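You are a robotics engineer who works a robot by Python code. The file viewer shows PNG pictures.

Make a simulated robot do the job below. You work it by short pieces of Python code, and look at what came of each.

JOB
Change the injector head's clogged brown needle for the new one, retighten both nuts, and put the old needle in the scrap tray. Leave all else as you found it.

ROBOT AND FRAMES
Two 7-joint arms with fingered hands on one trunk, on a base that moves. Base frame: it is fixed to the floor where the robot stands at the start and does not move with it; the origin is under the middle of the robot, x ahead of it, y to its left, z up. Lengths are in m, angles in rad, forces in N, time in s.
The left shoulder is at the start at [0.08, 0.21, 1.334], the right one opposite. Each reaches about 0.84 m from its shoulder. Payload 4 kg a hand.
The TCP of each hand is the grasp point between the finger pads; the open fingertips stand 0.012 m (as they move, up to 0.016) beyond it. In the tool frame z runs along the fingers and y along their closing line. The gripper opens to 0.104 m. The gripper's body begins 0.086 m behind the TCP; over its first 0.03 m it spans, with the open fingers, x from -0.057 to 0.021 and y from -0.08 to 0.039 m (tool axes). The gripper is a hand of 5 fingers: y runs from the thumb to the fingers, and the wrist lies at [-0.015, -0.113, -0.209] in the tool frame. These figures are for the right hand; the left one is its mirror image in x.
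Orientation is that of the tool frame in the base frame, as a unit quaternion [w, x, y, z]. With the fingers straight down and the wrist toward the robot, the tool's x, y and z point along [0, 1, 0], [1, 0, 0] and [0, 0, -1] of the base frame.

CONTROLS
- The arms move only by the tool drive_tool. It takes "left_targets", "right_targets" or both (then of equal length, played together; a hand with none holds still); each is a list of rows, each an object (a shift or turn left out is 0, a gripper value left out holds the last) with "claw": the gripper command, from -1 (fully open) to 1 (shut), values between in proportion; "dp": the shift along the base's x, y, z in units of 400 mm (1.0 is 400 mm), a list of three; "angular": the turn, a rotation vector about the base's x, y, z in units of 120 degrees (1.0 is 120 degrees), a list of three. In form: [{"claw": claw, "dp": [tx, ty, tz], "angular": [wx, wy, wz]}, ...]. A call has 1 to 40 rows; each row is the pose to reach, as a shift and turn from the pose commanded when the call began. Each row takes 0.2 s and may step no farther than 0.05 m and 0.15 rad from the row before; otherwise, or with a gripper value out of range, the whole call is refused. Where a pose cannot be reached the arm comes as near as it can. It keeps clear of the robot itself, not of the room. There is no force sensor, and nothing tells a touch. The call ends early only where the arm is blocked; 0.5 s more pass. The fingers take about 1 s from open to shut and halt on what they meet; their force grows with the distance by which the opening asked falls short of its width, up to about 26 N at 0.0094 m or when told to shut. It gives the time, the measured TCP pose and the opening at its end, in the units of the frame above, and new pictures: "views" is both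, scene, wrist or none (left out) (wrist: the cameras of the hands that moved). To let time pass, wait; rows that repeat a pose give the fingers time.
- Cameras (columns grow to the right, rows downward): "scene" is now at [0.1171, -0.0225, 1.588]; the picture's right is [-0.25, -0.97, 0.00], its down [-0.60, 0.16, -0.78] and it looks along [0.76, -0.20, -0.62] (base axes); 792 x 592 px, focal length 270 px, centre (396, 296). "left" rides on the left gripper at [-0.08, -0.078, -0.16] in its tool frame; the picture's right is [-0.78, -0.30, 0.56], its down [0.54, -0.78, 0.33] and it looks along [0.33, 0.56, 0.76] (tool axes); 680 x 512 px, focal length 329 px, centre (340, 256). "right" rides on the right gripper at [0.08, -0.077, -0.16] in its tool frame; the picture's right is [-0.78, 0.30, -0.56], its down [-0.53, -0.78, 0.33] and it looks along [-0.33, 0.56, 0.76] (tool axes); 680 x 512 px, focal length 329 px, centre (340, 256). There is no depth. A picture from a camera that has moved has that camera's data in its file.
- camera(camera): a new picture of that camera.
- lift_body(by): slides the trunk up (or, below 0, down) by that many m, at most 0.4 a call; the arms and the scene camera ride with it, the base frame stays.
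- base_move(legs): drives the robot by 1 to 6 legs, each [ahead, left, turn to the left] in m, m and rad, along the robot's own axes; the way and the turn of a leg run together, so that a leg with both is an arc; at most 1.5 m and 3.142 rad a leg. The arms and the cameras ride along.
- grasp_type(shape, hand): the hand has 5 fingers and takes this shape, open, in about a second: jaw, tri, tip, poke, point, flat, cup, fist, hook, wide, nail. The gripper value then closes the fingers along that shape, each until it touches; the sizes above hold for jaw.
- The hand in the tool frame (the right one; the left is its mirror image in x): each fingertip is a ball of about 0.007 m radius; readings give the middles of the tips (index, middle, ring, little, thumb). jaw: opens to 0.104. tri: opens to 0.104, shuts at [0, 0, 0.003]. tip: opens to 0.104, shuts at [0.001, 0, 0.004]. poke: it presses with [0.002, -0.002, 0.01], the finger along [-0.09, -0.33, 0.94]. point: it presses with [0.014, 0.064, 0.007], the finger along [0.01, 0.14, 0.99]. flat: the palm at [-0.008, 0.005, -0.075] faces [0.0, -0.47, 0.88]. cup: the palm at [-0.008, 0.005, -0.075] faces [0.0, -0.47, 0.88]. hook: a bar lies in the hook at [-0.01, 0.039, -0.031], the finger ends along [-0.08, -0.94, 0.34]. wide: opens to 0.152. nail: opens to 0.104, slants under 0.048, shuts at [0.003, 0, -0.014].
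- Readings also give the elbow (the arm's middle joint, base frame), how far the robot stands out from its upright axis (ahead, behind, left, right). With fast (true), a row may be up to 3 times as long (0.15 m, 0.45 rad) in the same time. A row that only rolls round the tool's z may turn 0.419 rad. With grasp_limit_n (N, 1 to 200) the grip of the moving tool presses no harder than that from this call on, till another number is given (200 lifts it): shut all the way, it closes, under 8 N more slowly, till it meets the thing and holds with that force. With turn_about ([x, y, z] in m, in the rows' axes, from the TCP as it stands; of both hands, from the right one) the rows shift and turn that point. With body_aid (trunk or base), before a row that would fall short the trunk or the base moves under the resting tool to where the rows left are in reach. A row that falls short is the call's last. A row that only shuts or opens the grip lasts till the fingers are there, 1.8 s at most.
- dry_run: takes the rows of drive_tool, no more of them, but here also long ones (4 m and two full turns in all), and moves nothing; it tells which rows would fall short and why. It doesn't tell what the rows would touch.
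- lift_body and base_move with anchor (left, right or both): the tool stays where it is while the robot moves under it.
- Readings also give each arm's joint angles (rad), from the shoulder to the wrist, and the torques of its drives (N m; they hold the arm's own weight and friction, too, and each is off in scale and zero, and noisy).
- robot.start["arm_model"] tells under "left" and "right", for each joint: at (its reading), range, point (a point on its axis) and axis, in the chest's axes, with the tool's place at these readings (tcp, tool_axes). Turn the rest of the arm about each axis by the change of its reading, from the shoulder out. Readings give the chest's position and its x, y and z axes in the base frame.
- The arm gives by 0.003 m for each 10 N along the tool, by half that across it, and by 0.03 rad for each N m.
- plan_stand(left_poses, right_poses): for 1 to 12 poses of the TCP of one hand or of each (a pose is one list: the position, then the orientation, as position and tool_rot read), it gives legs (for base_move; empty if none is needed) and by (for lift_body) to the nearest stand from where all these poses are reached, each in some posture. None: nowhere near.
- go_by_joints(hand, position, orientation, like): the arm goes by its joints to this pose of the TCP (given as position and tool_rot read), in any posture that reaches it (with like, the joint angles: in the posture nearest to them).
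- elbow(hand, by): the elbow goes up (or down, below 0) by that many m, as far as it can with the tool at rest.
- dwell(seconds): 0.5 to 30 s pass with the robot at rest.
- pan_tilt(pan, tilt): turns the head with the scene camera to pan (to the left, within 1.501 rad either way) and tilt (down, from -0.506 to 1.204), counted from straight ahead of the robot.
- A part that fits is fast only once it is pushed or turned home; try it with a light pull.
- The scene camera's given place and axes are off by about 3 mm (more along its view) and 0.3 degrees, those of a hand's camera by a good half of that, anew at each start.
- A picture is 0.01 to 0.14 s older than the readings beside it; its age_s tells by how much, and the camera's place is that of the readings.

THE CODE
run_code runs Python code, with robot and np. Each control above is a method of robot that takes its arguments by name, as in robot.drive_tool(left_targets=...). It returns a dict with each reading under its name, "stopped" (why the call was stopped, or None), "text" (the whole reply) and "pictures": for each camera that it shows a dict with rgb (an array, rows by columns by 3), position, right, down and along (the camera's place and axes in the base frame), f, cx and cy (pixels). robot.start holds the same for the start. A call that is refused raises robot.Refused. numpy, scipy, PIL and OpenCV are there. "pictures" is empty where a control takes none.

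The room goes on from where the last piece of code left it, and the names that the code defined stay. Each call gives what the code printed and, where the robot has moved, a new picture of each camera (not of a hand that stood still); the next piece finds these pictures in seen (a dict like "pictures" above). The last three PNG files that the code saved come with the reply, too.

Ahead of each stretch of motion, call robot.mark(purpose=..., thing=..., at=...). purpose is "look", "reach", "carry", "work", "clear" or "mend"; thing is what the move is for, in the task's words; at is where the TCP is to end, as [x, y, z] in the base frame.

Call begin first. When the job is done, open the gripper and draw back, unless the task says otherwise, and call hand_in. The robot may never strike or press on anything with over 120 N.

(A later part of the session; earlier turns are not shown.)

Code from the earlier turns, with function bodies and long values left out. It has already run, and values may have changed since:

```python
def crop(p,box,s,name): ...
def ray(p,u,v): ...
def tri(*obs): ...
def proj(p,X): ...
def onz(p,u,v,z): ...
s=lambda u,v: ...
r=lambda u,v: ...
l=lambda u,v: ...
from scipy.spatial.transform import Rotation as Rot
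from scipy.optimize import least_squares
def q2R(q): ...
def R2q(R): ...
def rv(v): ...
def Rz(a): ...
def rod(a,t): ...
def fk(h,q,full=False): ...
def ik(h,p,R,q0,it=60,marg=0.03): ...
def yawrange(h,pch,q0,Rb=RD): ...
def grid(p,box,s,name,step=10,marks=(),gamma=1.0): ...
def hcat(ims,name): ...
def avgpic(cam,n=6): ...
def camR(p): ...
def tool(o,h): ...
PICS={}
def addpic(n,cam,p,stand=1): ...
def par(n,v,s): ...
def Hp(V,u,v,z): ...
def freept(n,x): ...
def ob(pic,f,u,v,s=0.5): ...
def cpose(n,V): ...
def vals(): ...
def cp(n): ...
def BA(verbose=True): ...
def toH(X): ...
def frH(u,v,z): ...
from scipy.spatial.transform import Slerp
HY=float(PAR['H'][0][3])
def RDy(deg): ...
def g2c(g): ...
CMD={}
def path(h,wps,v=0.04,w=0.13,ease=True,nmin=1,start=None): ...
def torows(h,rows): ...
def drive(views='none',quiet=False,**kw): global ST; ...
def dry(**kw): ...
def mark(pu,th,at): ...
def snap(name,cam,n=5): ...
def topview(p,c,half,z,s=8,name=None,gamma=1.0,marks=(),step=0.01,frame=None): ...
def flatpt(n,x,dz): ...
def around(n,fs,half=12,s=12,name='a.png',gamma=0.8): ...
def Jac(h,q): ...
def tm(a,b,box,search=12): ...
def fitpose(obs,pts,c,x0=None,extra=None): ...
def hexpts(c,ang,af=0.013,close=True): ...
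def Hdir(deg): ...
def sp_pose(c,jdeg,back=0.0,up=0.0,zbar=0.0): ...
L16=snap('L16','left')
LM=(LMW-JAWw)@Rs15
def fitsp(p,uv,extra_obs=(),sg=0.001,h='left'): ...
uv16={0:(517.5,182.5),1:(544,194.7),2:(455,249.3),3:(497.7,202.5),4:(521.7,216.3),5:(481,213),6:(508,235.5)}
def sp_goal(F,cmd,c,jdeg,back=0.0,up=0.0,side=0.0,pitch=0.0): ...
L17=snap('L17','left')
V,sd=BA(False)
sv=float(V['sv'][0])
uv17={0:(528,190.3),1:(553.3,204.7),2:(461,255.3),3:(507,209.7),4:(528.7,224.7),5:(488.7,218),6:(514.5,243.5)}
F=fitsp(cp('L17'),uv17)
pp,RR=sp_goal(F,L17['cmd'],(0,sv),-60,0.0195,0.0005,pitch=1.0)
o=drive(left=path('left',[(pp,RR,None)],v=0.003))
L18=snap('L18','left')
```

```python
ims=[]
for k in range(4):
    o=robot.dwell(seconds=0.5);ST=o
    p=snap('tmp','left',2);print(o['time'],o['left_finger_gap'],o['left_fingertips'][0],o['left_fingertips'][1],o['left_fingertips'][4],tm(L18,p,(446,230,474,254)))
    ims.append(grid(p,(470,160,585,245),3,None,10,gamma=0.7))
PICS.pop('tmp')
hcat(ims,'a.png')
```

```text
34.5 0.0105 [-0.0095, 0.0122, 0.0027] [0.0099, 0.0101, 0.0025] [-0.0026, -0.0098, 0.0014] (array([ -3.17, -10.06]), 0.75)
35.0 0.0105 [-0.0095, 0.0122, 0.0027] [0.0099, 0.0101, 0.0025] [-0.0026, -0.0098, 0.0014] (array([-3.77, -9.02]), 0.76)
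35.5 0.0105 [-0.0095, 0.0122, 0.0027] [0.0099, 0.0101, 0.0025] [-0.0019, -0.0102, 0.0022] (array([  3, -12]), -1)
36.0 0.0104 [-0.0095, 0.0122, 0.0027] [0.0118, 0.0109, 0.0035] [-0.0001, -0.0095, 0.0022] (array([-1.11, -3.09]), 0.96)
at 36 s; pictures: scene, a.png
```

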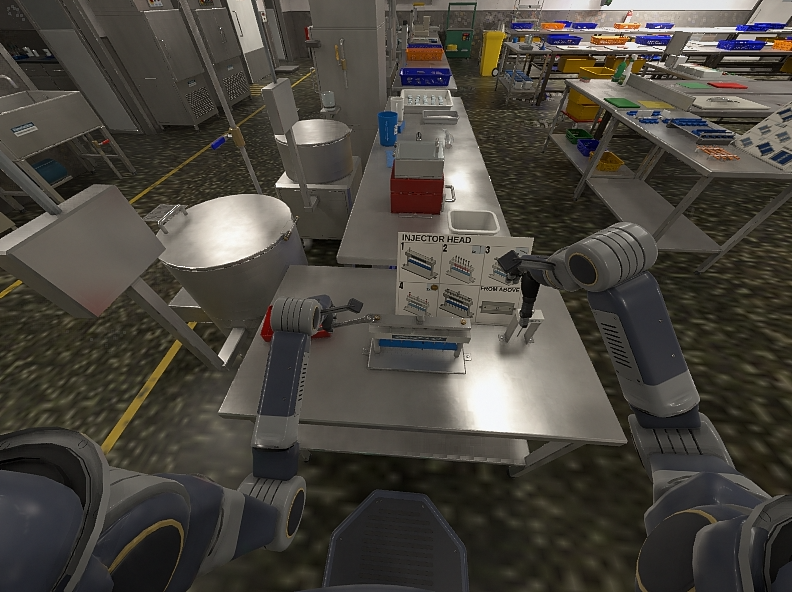

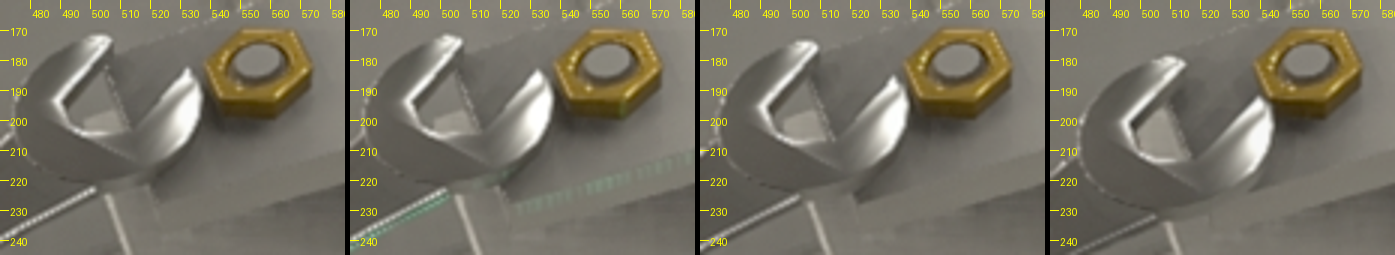

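```python
def state(tag=''):
    p=snap('tmp','left',1);PICS.pop('tmp');o=ST
    print(tag,o['time'],o['left_finger_gap'],o['left_fingertips'][0],o['left_fingertips'][1],o['left_fingertips'][4],o['left_fingertips'][2],tm(L18,p,(446,230,474,254),18))
    return p
o=drive(left=path('left',[(None,None,1.0)]),grasp_limit_n=14)
ims=[grid(state(),(470,160,585,245),3,None,10,gamma=0.7)]
for k in range(3):
    ST=robot.dwell(seconds=0.5+0.1*k)
    ims.append(grid(state(),(470,160,585,245),3,None,10,gamma=0.7))
hcat(ims,'a.png')
```

```text
left t 36.7 H [-0.0389  0.2337  0.0064] err mm [-1.5  1.2  0.4] rot mrad [-3. -1. -1.] gap 0.0108 q [-0.09  0.23  0.07  1.82 -0.15 -1.39  0.29]
 36.7 0.0108 [-0.0078, 0.011, 0.0033] [0.0087, 0.0125, 0.0026] [0.0024, -0.0112, 0.002] [0.0251, -0.0053, -0.066] (array([-7.13, 16.92]), 0.82)
 37.2 0.0108 [-0.0078, 0.011, 0.0033] [0.008, 0.0114, 0.0036] [0.003, -0.0115, 0.0019] [0.0251, -0.0053, -0.066] (array([18, 10]), -1)
 37.8 0.0108 [-0.0078, 0.011, 0.0033] [0.008, 0.0114, 0.0036] [0.0021, -0.0106, 0.0016] [0.0251, -0.0053, -0.066] (array([17.29,  7.82]), 0.71)
 38.5 0.0112 [-0.0078, 0.011, 0.0033] [0.0088, 0.0115, 0.003] [0.0012, -0.0108, 0.0021] [0.0251, -0.0053, -0.066] (array([-9, 18]), -1)
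at 38 s; pictures: scene, a.png
```

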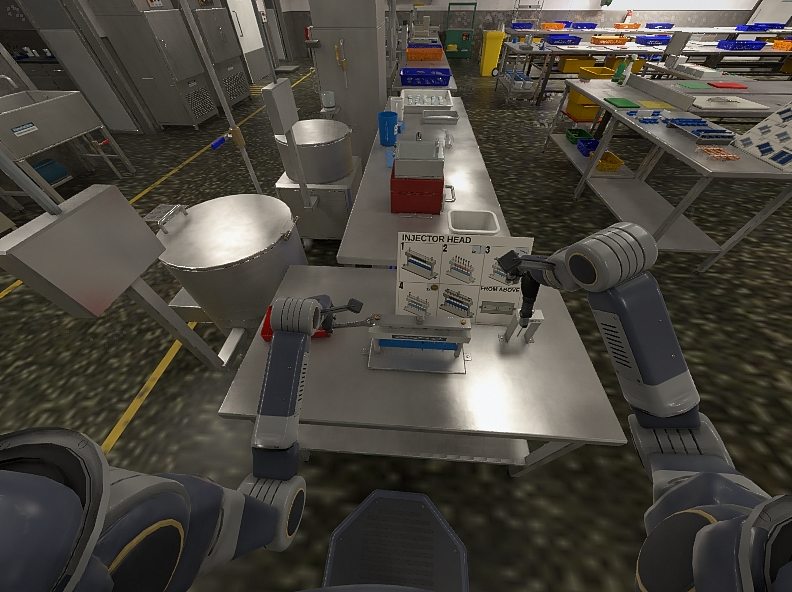

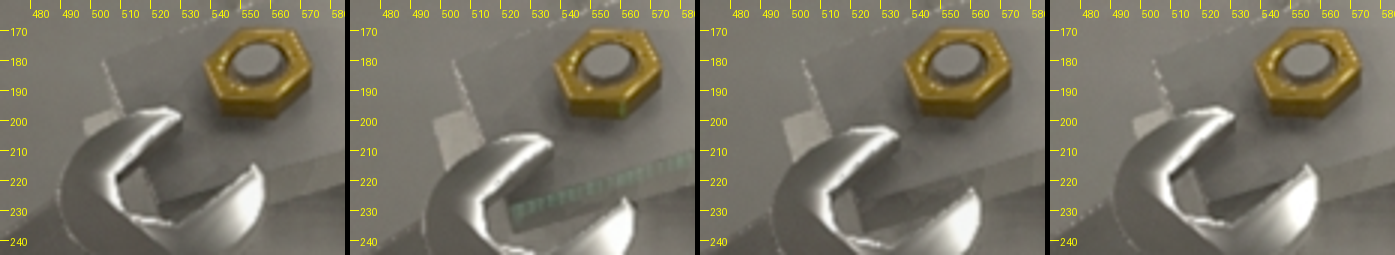

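```python
L19=snap('L19','left')
grid(L19,(445,160,590,280),8,'a.png',10,gamma=0.7)
```

```text
at 38 s; pictures: a.png
```

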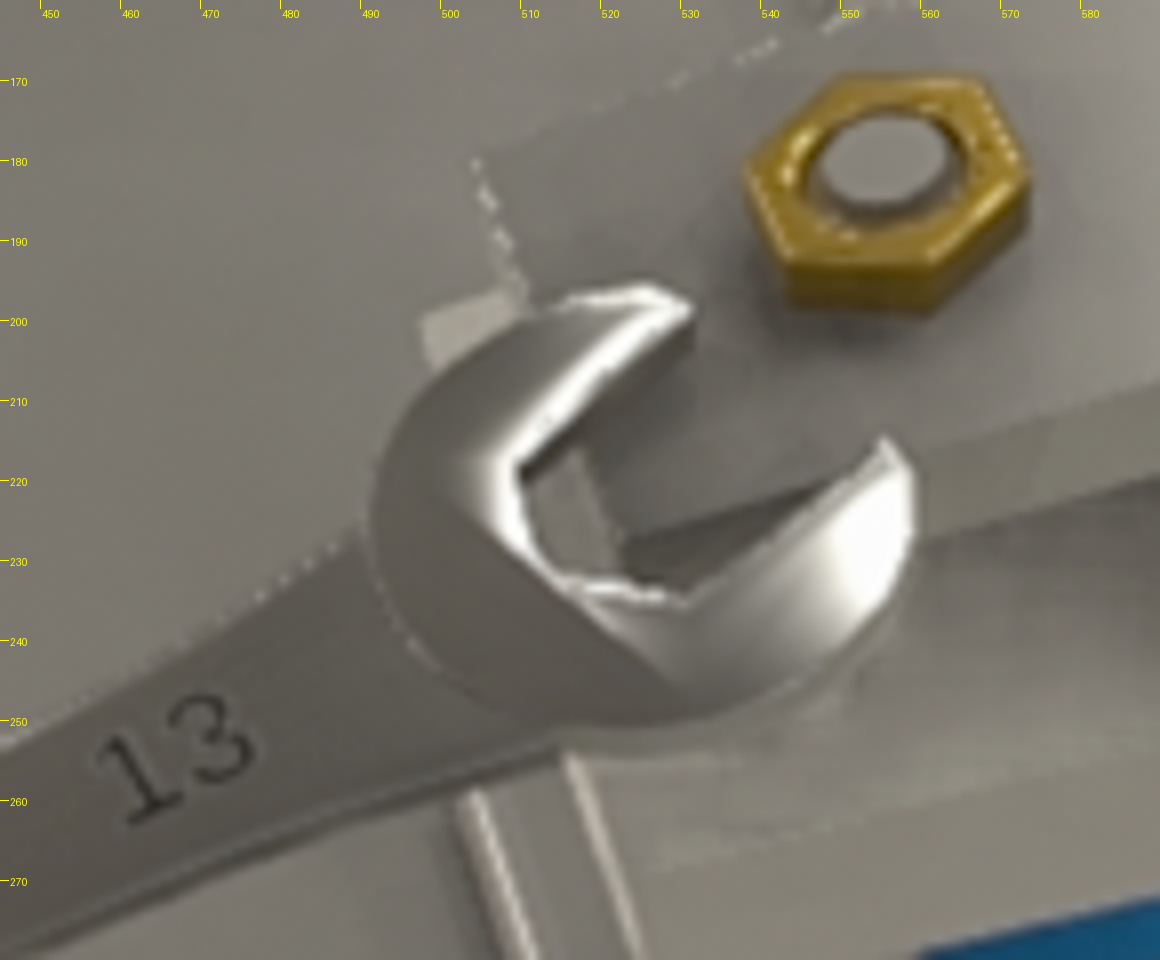

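```python
for a in [('L19','nutL',555.7,179.7),('L19','barTBL',504.3,180),('L19','manTBL',497.3,199.7)]: ob(*a)
V,sd=BA(False);sv=float(V['sv'][0])
uv19={0:(531,198.7),1:(555.5,214.7),2:(463.5,261),3:(509.3,218.7),4:(531,235.5),5:(490,225),6:(516,251.5)}
F=fitsp(cp('L19'),uv19,sg=0.0015)
rows=[(*sp_goal(F,L19['cmd'],(0,sv),-60,b,0.0003,side=s_,pitch=1.0),1.0) for b,s_ in[(0.019,0.0035),(0.013,0.0035),(0.008,0.003),(0.003,0.002),(-0.0005,0.001)]]
mark('work','left nut',rows[-1][0])
o=drive(left=rows)
print(o['left_fingertips'],o['left_joint torques'])
L20=snap('L20','left')
hcat([grid(L20,(440,160,590,280),5,None,10,gamma=0.7),topview(cp('L20'),(-0.003,sv+0.005),(0.02,0.02),0.006,15,None,0.7,marks=[hexpts((0,sv),0)],step=0.005)],'a.png')
```

```text
rms 0.568059849453762 [('R0', 'barTFR', [-1.2, -0.5])]
jaw at [-12.2 132.1  -4.8] yaw,pitch(down),roll [-61.2   2.1   5.9] grip shift [0.3 0.6 0.8] res [-0.9 -0.2 -0.4  0.5 -1.1 -0.8  0.3 -1.2  0.3 -1.2  0.8  1.3  0.8  1.6]
left t 39.9 H [-0.0273  0.2158  0.0065] err mm [-1.7  0.6  0.1] rot mrad [-5. -0. -3.] gap 0.0078 q [-0.1   0.33  0.08  1.73 -0.12 -1.48  0.34]
[[-0.0066, 0.0052, 0.0006], [0.009, 0.0057, 0.0007], [0.0251, -0.0053, -0.066], [0.0368, -0.0051, -0.07], [-0.0021, 0.0016, -0.0007]] [-0.1, 8.39, 0.33, 6.01, -0.09, 0.87, -0.02]
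at 40 s; pictures: scene, left, a.png
```

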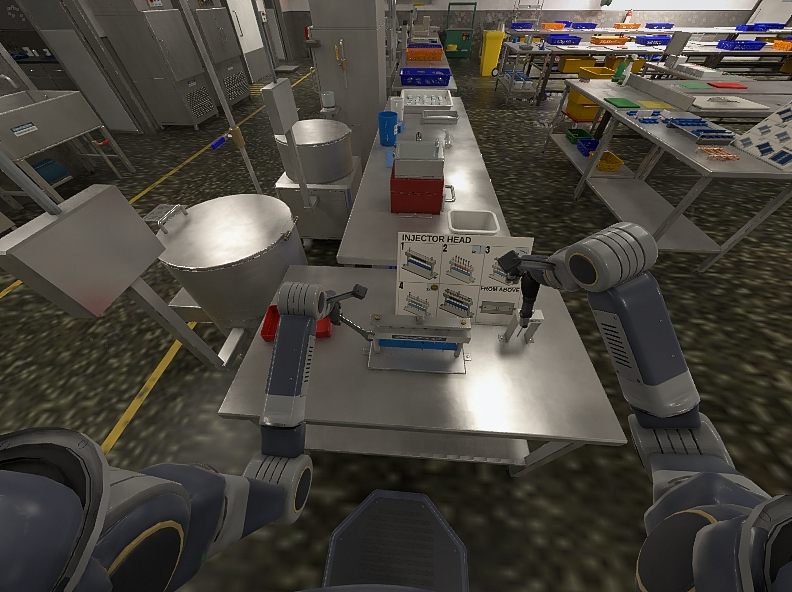

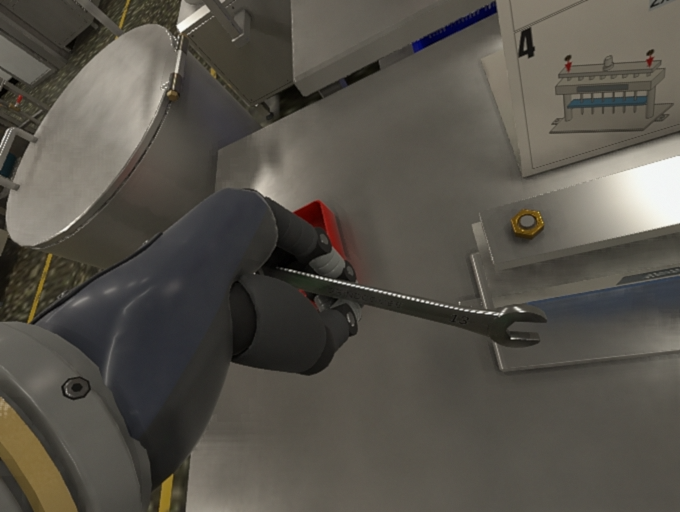

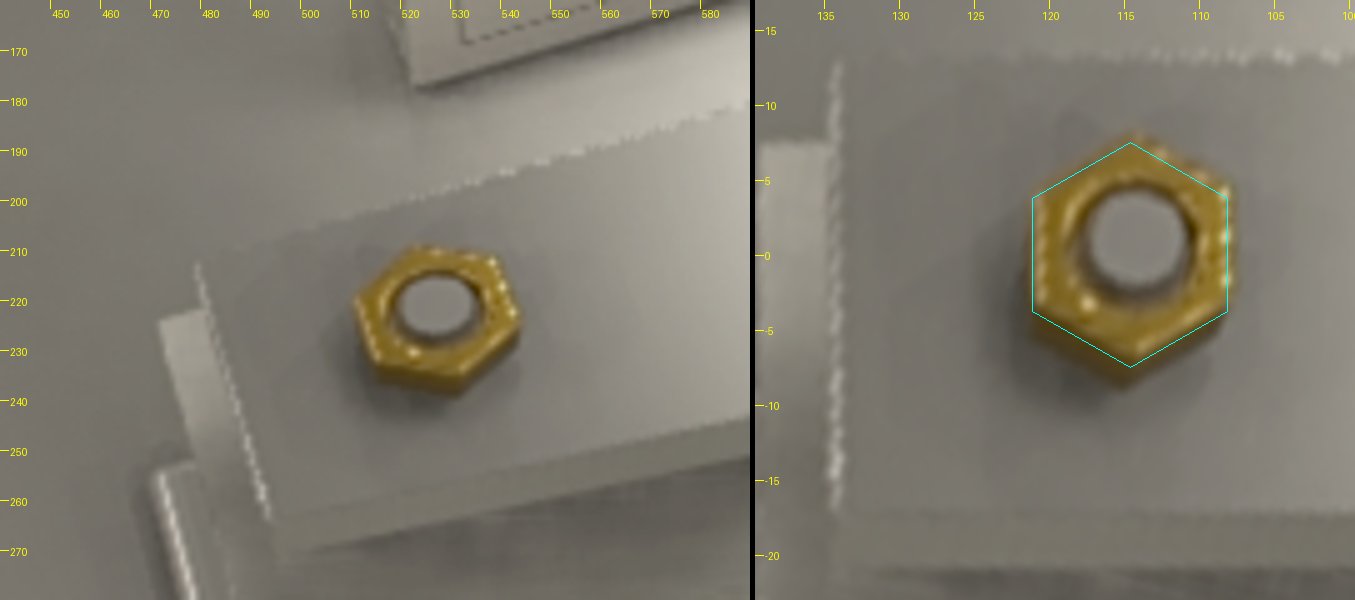

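```python
S20=snap('S20','scene',3);R20=snap('R20','right')
hcat([grid(L20,(240,230,560,380),4,None,20,gamma=0.65)],'a.png')
grid(S20,(295,275,395,360),11,'b.png',10,gamma=0.65)
print(robot.camera(camera='left').get('time'))
```

```text
None
at 40 s; pictures: a.png, b.png
```

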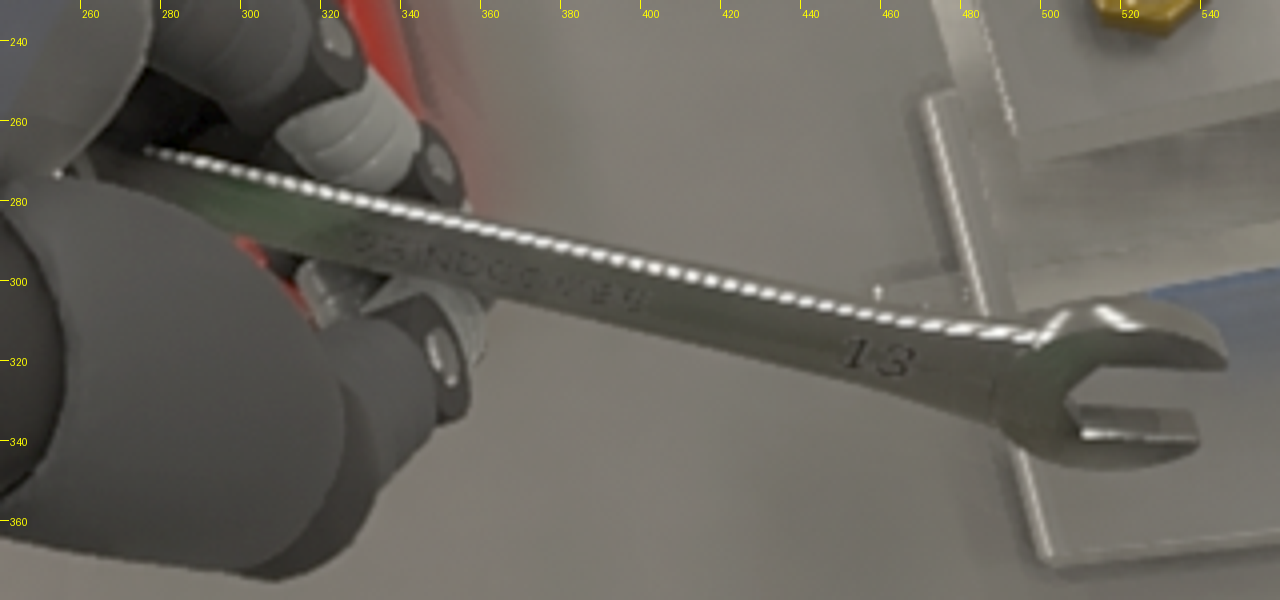

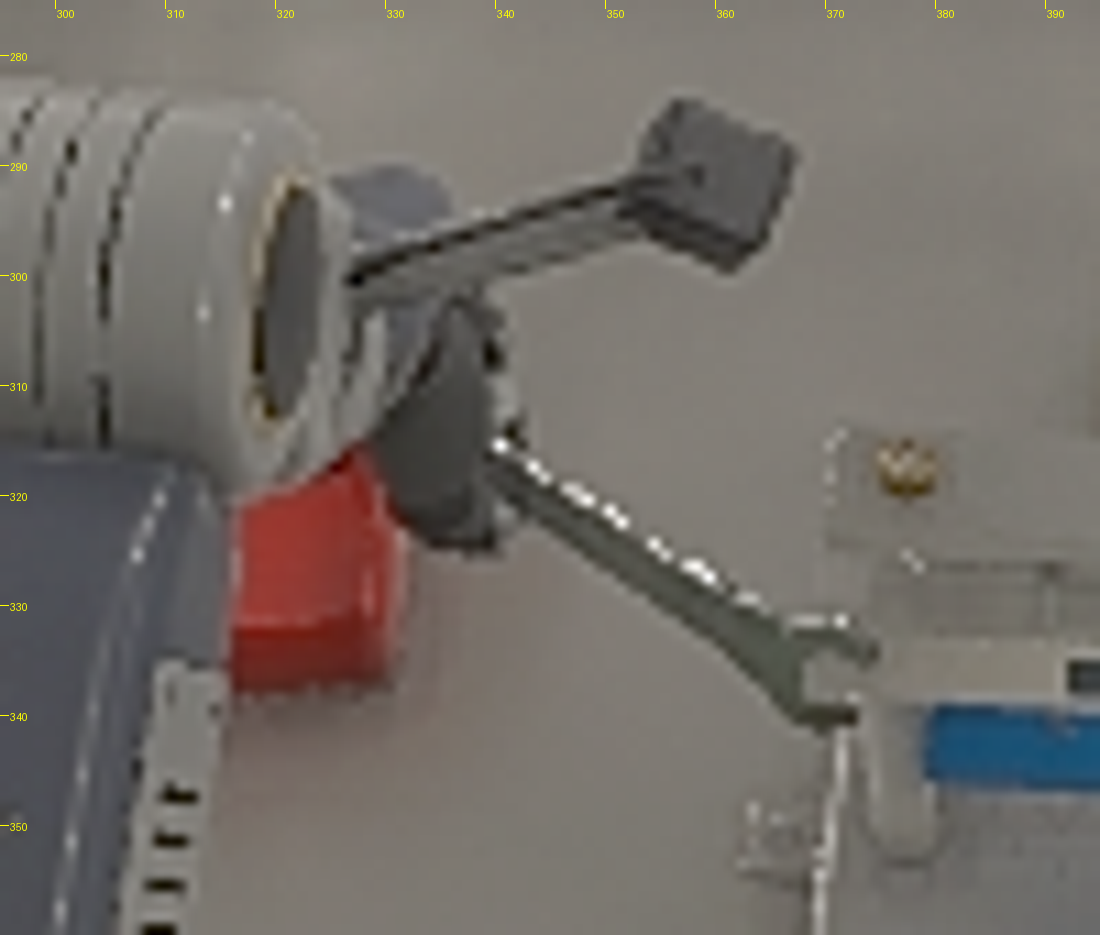

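```python
ob('L20','nutL',527,221);ob('L20','barTBL',479.3,212.5);ob('L20','manTBL',471.5,224);ob('L20','plTFL',502,368.5)
V,sd=BA(False)
def fitsp2(obs,t0,R0):
    def res(x):
        R=rv(x[3:])@R0;t=t0+x[:3];out=[]
        for p,X,q in obs: out+=list((proj(p,t+R@X)-q))
        return np.array(out)
    r_=least_squares(res,np.zeros(6),x_scale=[1e-3]*3+[1e-2]*3);x=r_.x
    R=rv(x[3:])@R0;t=t0+x[:3]
    print('jaw at',(toH(t)*1e3).round(1),'ypr',Rot.from_matrix(Rz(-HY)@R).as_euler('ZYX',degrees=True).round(1),'res',r_.fun.round(1))
    return t,R
pl,ps=cp('L20'),cp('S20')
t,R=fitsp2([(pl,LM[0],(546,322)),(pl,LM[1],(538,339.5)),(pl,LM[2],(454,321)),(pl,LM[3],(513,322)),(pl,LM[4],(510,338)),(pl,LM[5],(498,314.5)),(pl,LM[6],(488,335)),(ps,LM[0],(374.8,334.5)),(ps,LM[1],(373,340)),(ps,LM[5],(364.5,332))],frH(-0.04,0.13,-0.03),Rz(HY-np.radians(80))@rv([0,0.3,0])@rv([1.0,0,0]))
hd=np.array([-np.cos(np.radians(15)),np.sin(np.radians(15)),0])
tp,tR=tool(ST,'left')
for d_ in(0,0.067,0.09,0.105,0.12,0.15):
    X=t+R@(hd*d_+[0,0,0.003]);print(d_,toH(X),tR.T@(X-tp),proj(pl,X).round(0))
print('normal in tool',tR.T@R[:,2],'handle dir in tool',tR.T@R@hd)
```

```text
rms 0.565154073355251 [('R0', 'barTFR', [-1.2, -0.5])]
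jaw at [-42.3 130.  -25.6] ypr [-99.5  16.3  60.8] res [-0.8 -0.8  0.2 -1.4 -2.4 -1.8  2.6  0.4 -0.  -0.1 -0.3  1.7 -0.4  1.5  0.3  1.9  0.4  0.9  2.7  0.7]
0 [-0.0449  0.1301 -0.0242] [-0.0732 -0.0387  0.0418] [520. 327.]
0.067 [-0.027   0.1857  0.0085] [-0.029  -0.0081  0.0019] [397. 301.]
0.09 [-0.0208  0.2048  0.0197] [-0.0138  0.0024 -0.0118] [355. 292.]
0.105 [-0.0168  0.2173  0.0271] [-0.0039  0.0093 -0.0207] [328. 287.]
0.12 [-0.0128  0.2298  0.0344] [ 0.006   0.0162 -0.0297] [301. 281.]
0.15 [-0.0048  0.2547  0.049 ] [ 0.0258  0.0299 -0.0475] [247. 270.]
normal in tool [ 0.2154 -0.8751 -0.4333] handle dir in tool [ 0.6603  0.4574 -0.5956]
at 40 s; pictures: none, as the robot has not moved
```

```python
t20,R20s=t,R
TZ=0.8007
def handle_frame(yaw,slope,roll):
    # frame of the spanner whose handle (ring->jaw) heads to yaw, jaw down by slope, rolled by roll
    return Rz(HY+np.radians(yaw))@rv([0,np.radians(slope),0])@rv([np.radians(roll),0,0])@Rz(np.radians(15))
print('now',Rot.from_matrix(Rz(-HY)@R20s@Rz(np.radians(-15))).as_euler('ZYX',degrees=True))
circ=np.array([[0.0145*np.cos(a)-0.001,0.0145*np.sin(a),z] for a in np.linspace(0,6.28,36) for z in(0,0.006) if np.cos(a)<0.8])
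hand=np.array([[-0.0066,0.0052,0.0006],[0.009,0.0057,0.0007],[-0.002,0.0016,-0.0007],[-0.007,0.022,-0.012],[0.009,0.022,-0.012],[0.009,0.04,-0.035],[0.026,0.03,-0.032],[0.042,0.025,-0.04],[0.042,0.0,-0.045],[-0.002,-0.018,-0.018]])
for yaw,sl,ro in[(-95,16,45),(-95,14,40),(-95,18,40),(-95,20,35)]:
    Rg=handle_frame(yaw,sl,ro);D=Rg@R20s.T
    tg=frH(-0.10,0.27,0);tg[2]=TZ-(circ@Rg.T)[:,2].min()
    pp,RR=tg+D@(CMD['left'][0]-t20),D@CMD['left'][1]
    print(yaw,sl,ro,toH(pp),'hand heights',((hand@RR.T+pp)[:,2]-0.007-TZ).round(3),'tool z',Rz(-HY)@RR[:,2],'tool y',Rz(-HY)@RR[:,1])
    dry(left=[(pp,RR,1.0)])
```

```text
now [-107.7952   29.222    57.602 ]
-95 16 45 [-0.1053  0.3613 -0.1557] hand heights [0.016 0.014 0.018 0.022 0.019 0.034 0.032 0.039 0.053 0.041] tool z [-0.2038 -0.3357 -0.9197] tool y [ 0.7766  0.5166 -0.3606]
every row is in reach
left fingertips at the last pose, as now bent (base frame): [[0.746, 0.33, 0.824], [0.733, 0.339, 0.822], [0.72, 0.366, 0.885], [0.711, 0.374, 0.886], [0.739, 0.33, 0.827]]
-95 14 40 [-0.1062  0.3615 -0.1586] hand heights [0.013 0.011 0.015 0.017 0.015 0.027 0.027 0.034 0.05  0.039] tool z [-0.2746 -0.3659 -0.8892] tool y [ 0.73    0.5226 -0.4405]
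every row is in reach
left fingertips at the last pose, as now bent (base frame): [[0.745, 0.33, 0.82], [0.732, 0.339, 0.818], [0.722, 0.369, 0.881], [0.713, 0.377, 0.883], [0.738, 0.33, 0.824]]
-95 18 40 [-0.1063  0.3605 -0.1522] hand heights [0.019 0.018 0.021 0.024 0.023 0.037 0.037 0.045 0.059 0.045] tool z [-0.2691 -0.3031 -0.9142] tool y [ 0.7325  0.5518 -0.3986]
every row is in reach
left fingertips at the last pose, as now bent (base frame): [[0.745, 0.329, 0.827], [0.732, 0.338, 0.826], [0.724, 0.363, 0.89], [0.714, 0.372, 0.893], [0.738, 0.329, 0.83]]
-95 20 35 [-0.1072  0.3594 -0.1486] hand heights [0.022 0.022 0.025 0.026 0.026 0.039 0.041 0.051 0.066 0.049] tool z [-0.3329 -0.2736 -0.9024] tool y [ 0.6834  0.5893 -0.4308]
every row is in reach
left fingertips at the last pose, as now bent (base frame): [[0.744, 0.328, 0.83], [0.73, 0.337, 0.83], [0.727, 0.361, 0.895], [0.718, 0.369, 0.899], [0.738, 0.328, 0.834]]
at 40 s; pictures: scene
```

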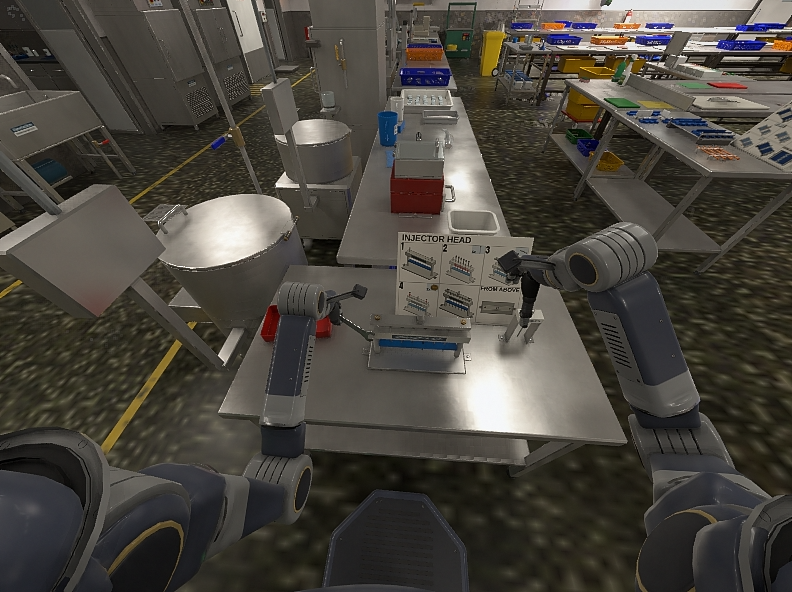

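```python
cmd20=(CMD['left'][0].copy(),CMD['left'][1].copy())
def carry_pose(tg,Rg,t_,R_,cmd): D=Rg@R_.T;return tg+D@(cmd[0]-t_),D@cmd[1]
Rg=handle_frame(-95,11,40)
tg=frH(-0.10,0.26,0);tg[2]=TZ-(circ@Rg.T)[:,2].min()+0.015
w1=carry_pose(frH(-0.07,0.17,-0.04),handle_frame(-103,18,52),t20,R20s,cmd20)
w2=carry_pose(tg,Rg,t20,R20s,cmd20)
mark('mend','spanner',w2[0])
o=drive(left=path('left',[(*w1,None),(*w2,None)],v=0.016,w=0.05))
print(o['left_fingertips'],o['left_joint torques'])
L21=snap('L21','left');S21=snap('S21','scene',3)
hcat([grid(L21,(240,230,570,380),3,None,20,gamma=0.65),grid(S21,(270,335,345,405),6,None,10,gamma=0.65)],'a.png')
```

```text
left t 44.5 H [-0.1084  0.3529 -0.1481] err mm [-2.2  0.8  0.4] rot mrad [ 2. -1. -0.] gap 0.0037 q [ 0.2   0.27  0.32  1.34  0.04 -1.41  0.19]
[[-0.0084, 0.0048, 0.0018], [0.0095, 0.0042, 0.0022], [0.0251, -0.0053, -0.066], [0.0368, -0.0051, -0.07], [-0.0012, 0.003, -0.0014]] [-0.21, 7.89, 0.16, 6.02, 0.16, 0.21, -0.04]
at 45 s; pictures: scene, left, a.png
```

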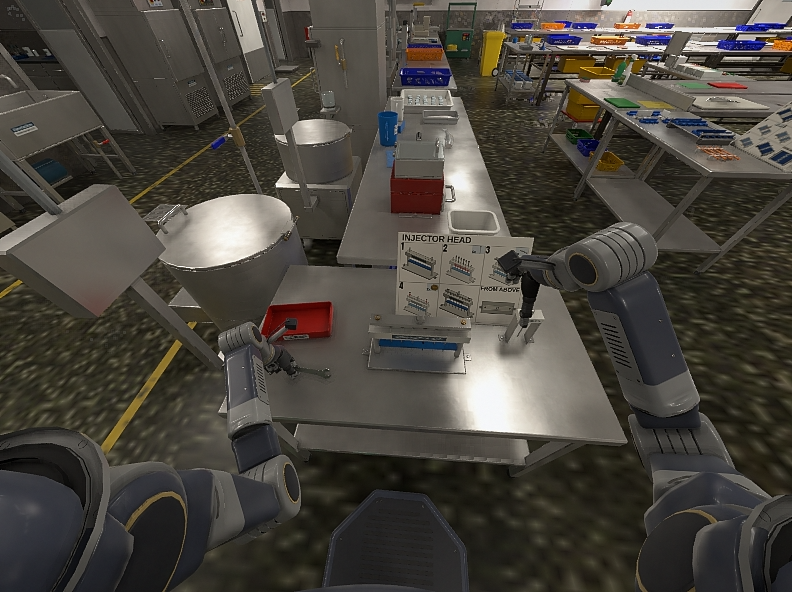

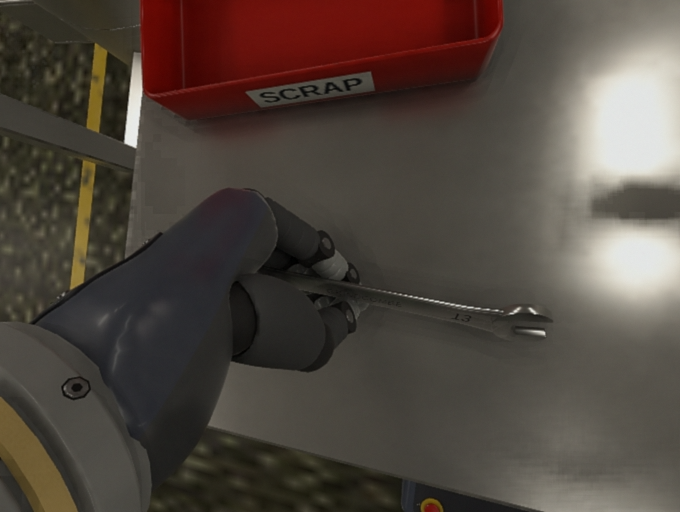

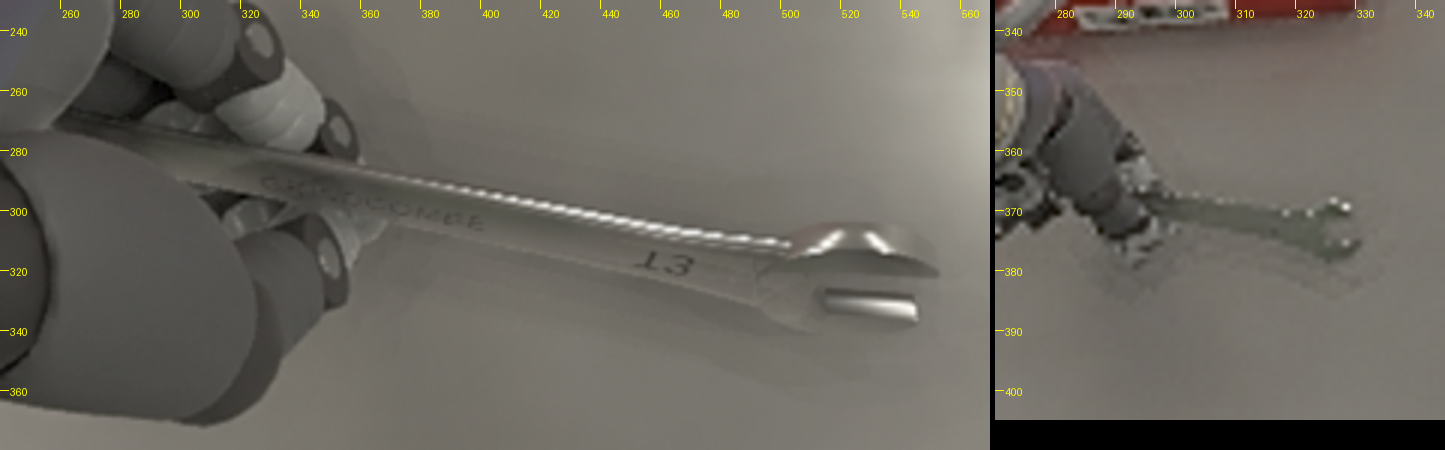

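```python
pl,ps=cp('L21'),cp('S21')
t21,R21=fitsp2([(pl,LM[0],(552,321.5)),(pl,LM[1],(545.5,336)),(pl,LM[2],(455,319)),(pl,LM[4],(513,332)),(pl,LM[5],(502,312)),(pl,LM[6],(492,331)),(ps,LM[0],(329.3,370)),(ps,LM[1],(330.5,375.7))],tg,Rg)
print(Rot.from_matrix(Rz(-HY)@R21@Rz(np.radians(-15))).as_euler('ZYX',degrees=True),'lowest',t21[2]+(circ@R21.T)[:,2].min()-TZ)
tp,tR=tool(ST,'left')
hand[:3]=[ST['left_fingertips'][i] for i in(0,1,4)]
print(((hand@tR.T+tp)[:,2]-0.007-TZ).round(3))
for d_ in(0,0.067,0.09,0.105,0.12,0.15):
    X=t21+R21@(hd*d_+[0,0,0.003]);print(d_,X[2]-TZ,tR.T@(X-tp),proj(pl,X).round(0))
```

```text
jaw at [ -95.8  259.3 -149.4] ypr [-83.9  -0.7  49.8] res [ 0.8 -1.4 -0.8 -1.7 -1.5 -2.4  1.7  1.9  0.1  2.8 -0.7  0.5  1.3  1.2  0.5  0.3]
[-93.6316  10.7088  48.9884] lowest 0.02002476715229884
[0.023 0.02  0.025 0.027 0.024 0.036 0.035 0.042 0.058 0.05 ]
0 0.033049495259296124 [-0.0782 -0.0396  0.0349] [526. 323.]
0.067 0.04549921249739697 [-0.0326 -0.0095 -0.004 ] [396. 300.]
0.09 0.04977299602689422 [-0.017   0.0008 -0.0173] [353. 292.]
0.105 0.05256024615482724 [-0.0068  0.0075 -0.026 ] [325. 286.]
0.12 0.055347496282760256 [ 0.0034  0.0143 -0.0347] [297. 281.]
0.15 0.06092199653862629 [ 0.0238  0.0277 -0.0521] [241. 271.]
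at 45 s; pictures: none, as the robot has not moved
```

```python
cmd21=(CMD['left'][0].copy(),CMD['left'][1].copy())
Rg=handle_frame(-93.6,12,38);tg=t21.copy();tg[2]=TZ-(circ@Rg.T)[:,2].min()+0.0005
pp,RR=carry_pose(tg,Rg,t21,R21,cmd21)
print(((hand@RR.T+pp)[:,2]-0.007-TZ).round(3),Rz(-HY)@RR[:,1])
mark('mend','spanner',pp)
o=drive(left=path('left',[(pp,RR,None)],v=0.005,w=0.05))
rows=[(pp+[0,0,dz],RR,g2c(g)) for g,dz in[(0.005,0.0005),(0.009,0.001),(0.013,0.002),(0.017,0.003),(0.021,0.004),(0.025,0.005),(0.03,0.0065),(0.036,0.008)]]
o=drive(left=rows)
print(o['left_fingertips'],o['left_joint torques'])
L22=snap('L22','left')
grid(L22,(240,200,600,400),3.5,'a.png',20,gamma=0.65)
```

```text
[0.005 0.005 0.008 0.006 0.006 0.014 0.017 0.027 0.045 0.034] [ 0.61    0.5426 -0.5775]
left t 46.0 H [-0.1112  0.3511 -0.1644] err mm [-2.1 -0.3  0.2] rot mrad [-2.  1. -1.] gap 0.0032 q [ 0.2   0.39  0.29  1.15 -0.1  -1.49  0.29]
left t 48.3 H [-0.1102  0.3507 -0.1539] err mm [-1.2 -0.7  2.7] rot mrad [-1. -2.  0.] gap 0.0401 q [ 0.19  0.39  0.29  1.18 -0.1  -1.52  0.29]
[[-0.0093, 0.0293, 0.004], [0.0089, 0.0287, 0.0033], [0.0246, -0.0066, -0.0565], [0.0363, -0.008, -0.0619], [0.0002, -0.0258, 0.0036]] [0.0, 8.68, -0.03, 5.34, -0.2, 0.15, -0.02]
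at 48 s; pictures: scene, left, a.png
```

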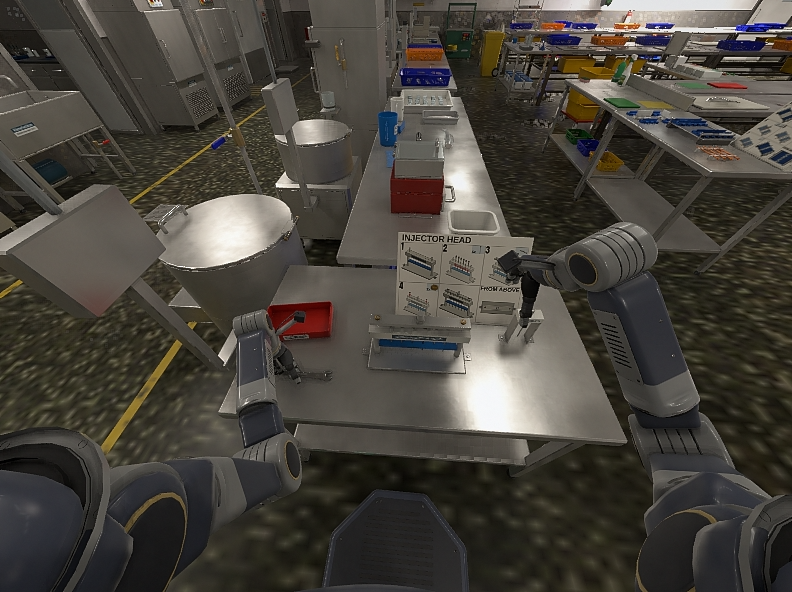

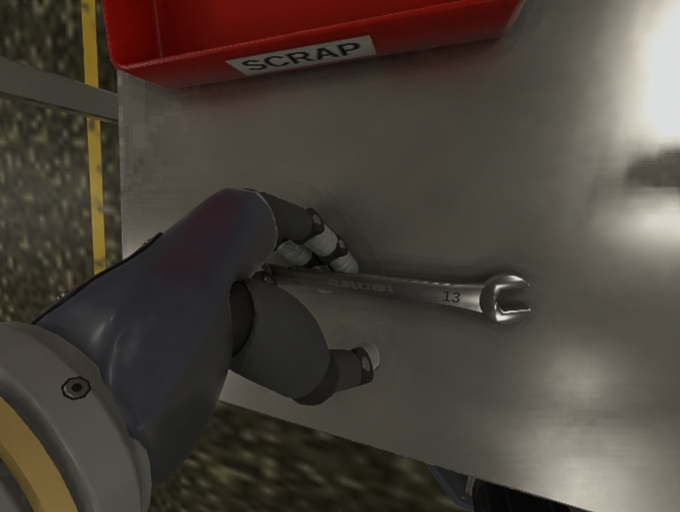

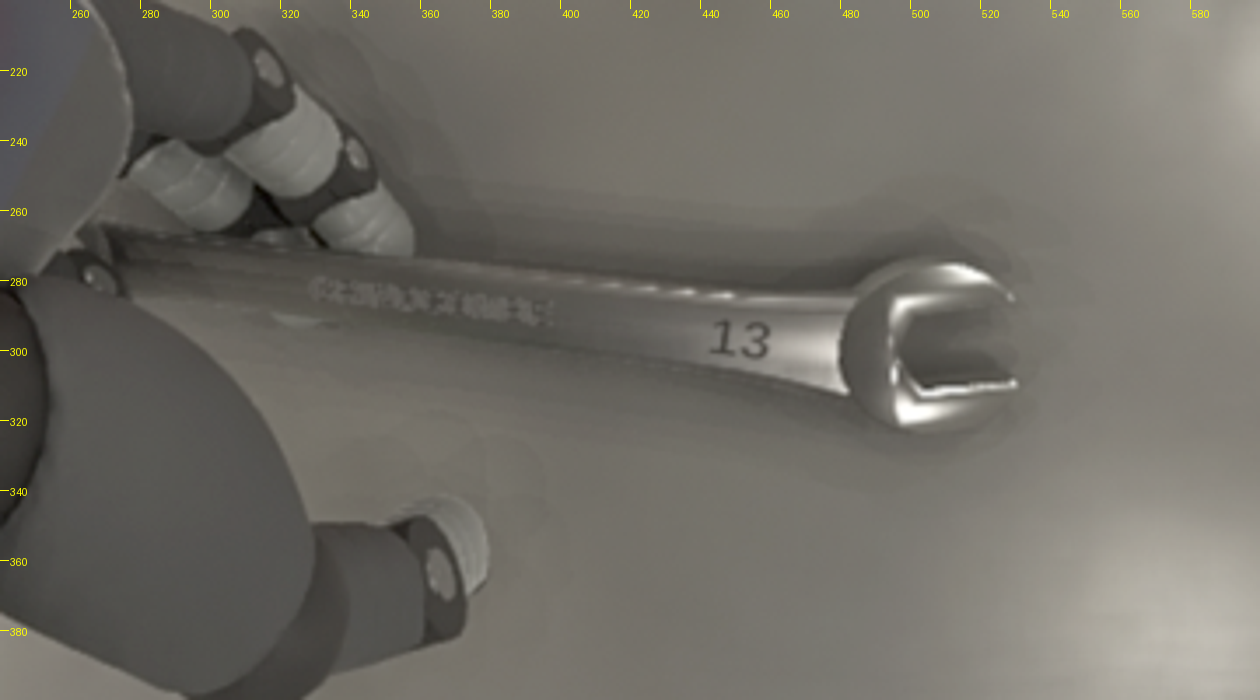

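```python
pl=cp('L22')
print([toH(onz(pl,u,v,z)) for u,v,z in[(505,299,0.807),(445,299,0.812),(330,284,0.822)]])
tp,tR=CMD['left'][0],CMD['left'][1]
tips=[tp+tR@np.array(ST['left_fingertips'][i]) for i in(0,1,4)];print([toH(x) for x in tips])
fm=np.array([0,0.029,0.0035]);c0=tp+tR@fm
R1=RDy(-4)
sl=Slerp([0,1],Rot.from_matrix([tR,R1]))
rows=[]
for k in range(1,9):
    s_=k/8;Rk=sl(s_).as_matrix();ck=c0+Rz(HY)@np.array([0.016,0,0])*s_
    ck[2]=max(c0[2],TZ+0.0085-min((Rk@np.array([0.009,0,0]))[2],(Rk@np.array([-0.009,0,0]))[2]))+0.002*s_
    rows.append((ck-Rk@fm,Rk,g2c(0.04)))
rows+=path('left',[(rows[-1][0]+[0,0,0.022],None,None)],v=0.01,start=rows[-1])
print(toH(rows[-1][0]))
mark('clear','spanner',rows[-1][0])
o=drive(left=rows)
L23=snap('L23','left')
topview(cp('L23'),(-0.10,0.335),(0.045,0.10),-0.1752,6.5,'c.png',gamma=0.8,marks=[toH(tool(ST,'left')[0])])
```

```text
[array([-0.0901,  0.2662, -0.1742]), array([-0.0949,  0.298 , -0.1692]), array([-0.0957,  0.3642, -0.1592])]
[array([-0.0866,  0.3589, -0.1766]), array([-0.0989,  0.3723, -0.1759]), array([-0.1265,  0.3362, -0.1446])]
[-0.1058  0.3678 -0.1445]
left t 51.1 H [-0.1084  0.3675 -0.1455] err mm [-2.6 -0.3 -1. ] rot mrad [1. 3. 1.] gap 0.0401 q [ 0.28  0.03  0.28  1.52  0.41 -1.04 -0.74]
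at 51 s; pictures: scene, left, c.png
```

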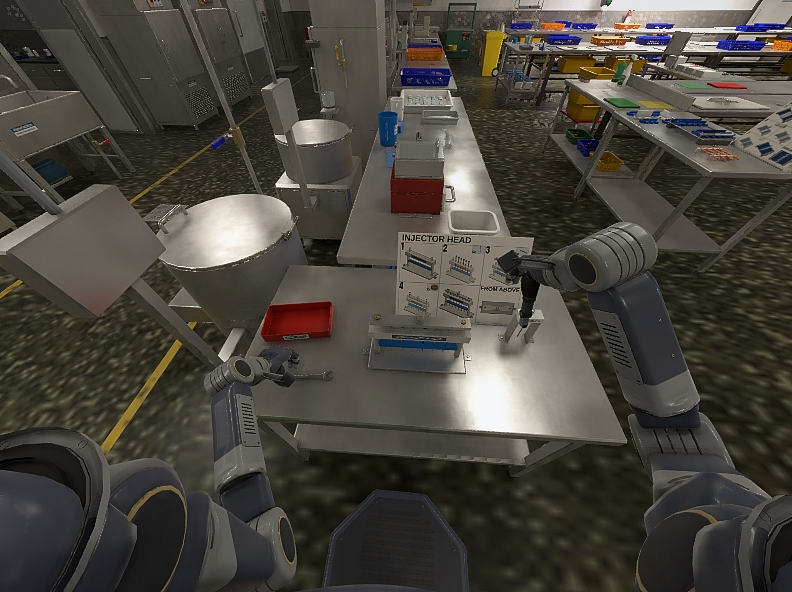

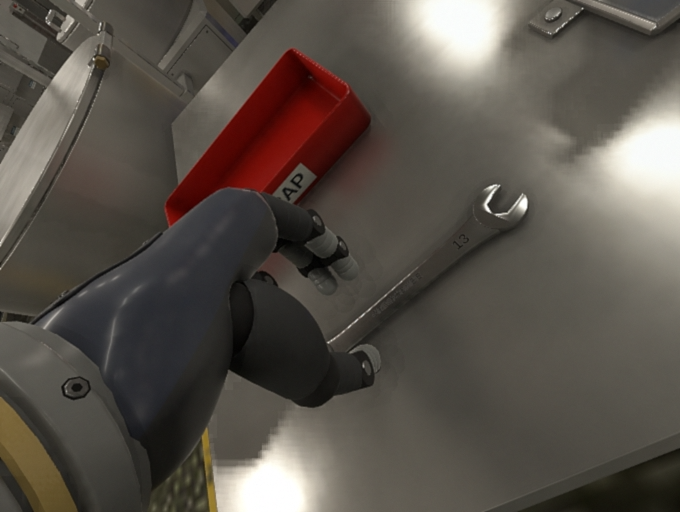

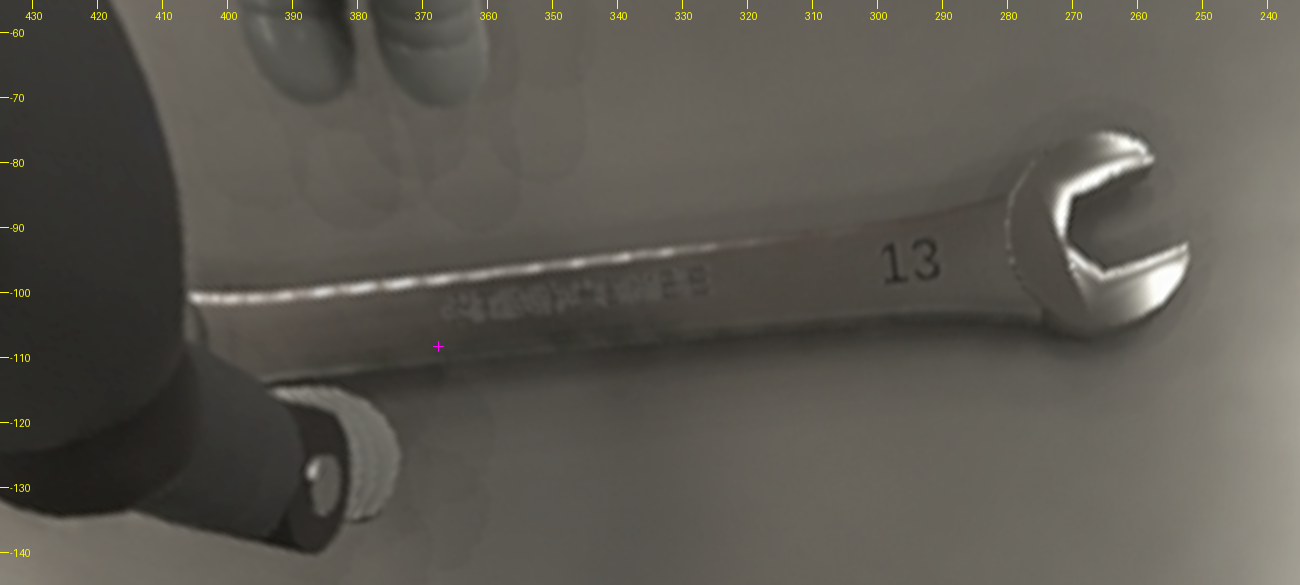

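```python
jc=np.array([-0.0893,0.2640]);hdg=np.radians(6.6)
d_=0.088
gH=np.array([-0.1027,0.3515])   # middle of the handle there, from the top view
off=np.array([-0.0012,0.0003])  # readings minus command
Rsp=RDy(6.3)
tipmid=np.array([-0.0025,-0.0005,0])
pg=frH(gH[0]-off[0],gH[1]-off[1],0)-Rsp@tipmid;pg[2]=0.7915
mark('reach','spanner',pg)
o=robot.grasp_type(shape='nail',hand='left');ST=o;CMD['left'][2]=-1.0
o=drive(left=path('left',[(np.r_[pg[:2],0.818],Rsp,g2c(0.026))],v=0.006,nmin=5)+[(np.r_[pg[:2],z],Rsp,g2c(0.026)) for z in(0.812,0.806,0.800,0.796,0.793,0.7915)])
print(o['left_fingertips'],o['left_joint torques'])
L24=snap('L24','left')
tp,tR=tool(ST,'left');tips=[toH(tp+tR@np.array(ST['left_fingertips'][i])) for i in(0,4)]
topview(cp('L24'),(-0.10,0.315),(0.04,0.075),-0.1752,8,'c.png',gamma=0.8,marks=tips)
```

```text
left t 55.0 H [-0.1023  0.3549 -0.189 ] err mm [-1.   1.1  0.7] rot mrad [-4. -1. -4.] gap 0.0253 q [ 0.22 -0.01  0.23  1.4   0.28 -0.8  -0.46]
[[-0.0023, 0.0188, -0.0139], [0.0088, -0.0049, -0.0474], [0.0246, -0.0075, -0.0551], [0.0373, -0.0081, -0.0619], [-0.0019, -0.0211, -0.015]] [-0.14, 5.01, 0.9, 5.16, 0.0, 0.6, -0.08]
at 55 s; pictures: scene, left, c.png
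```

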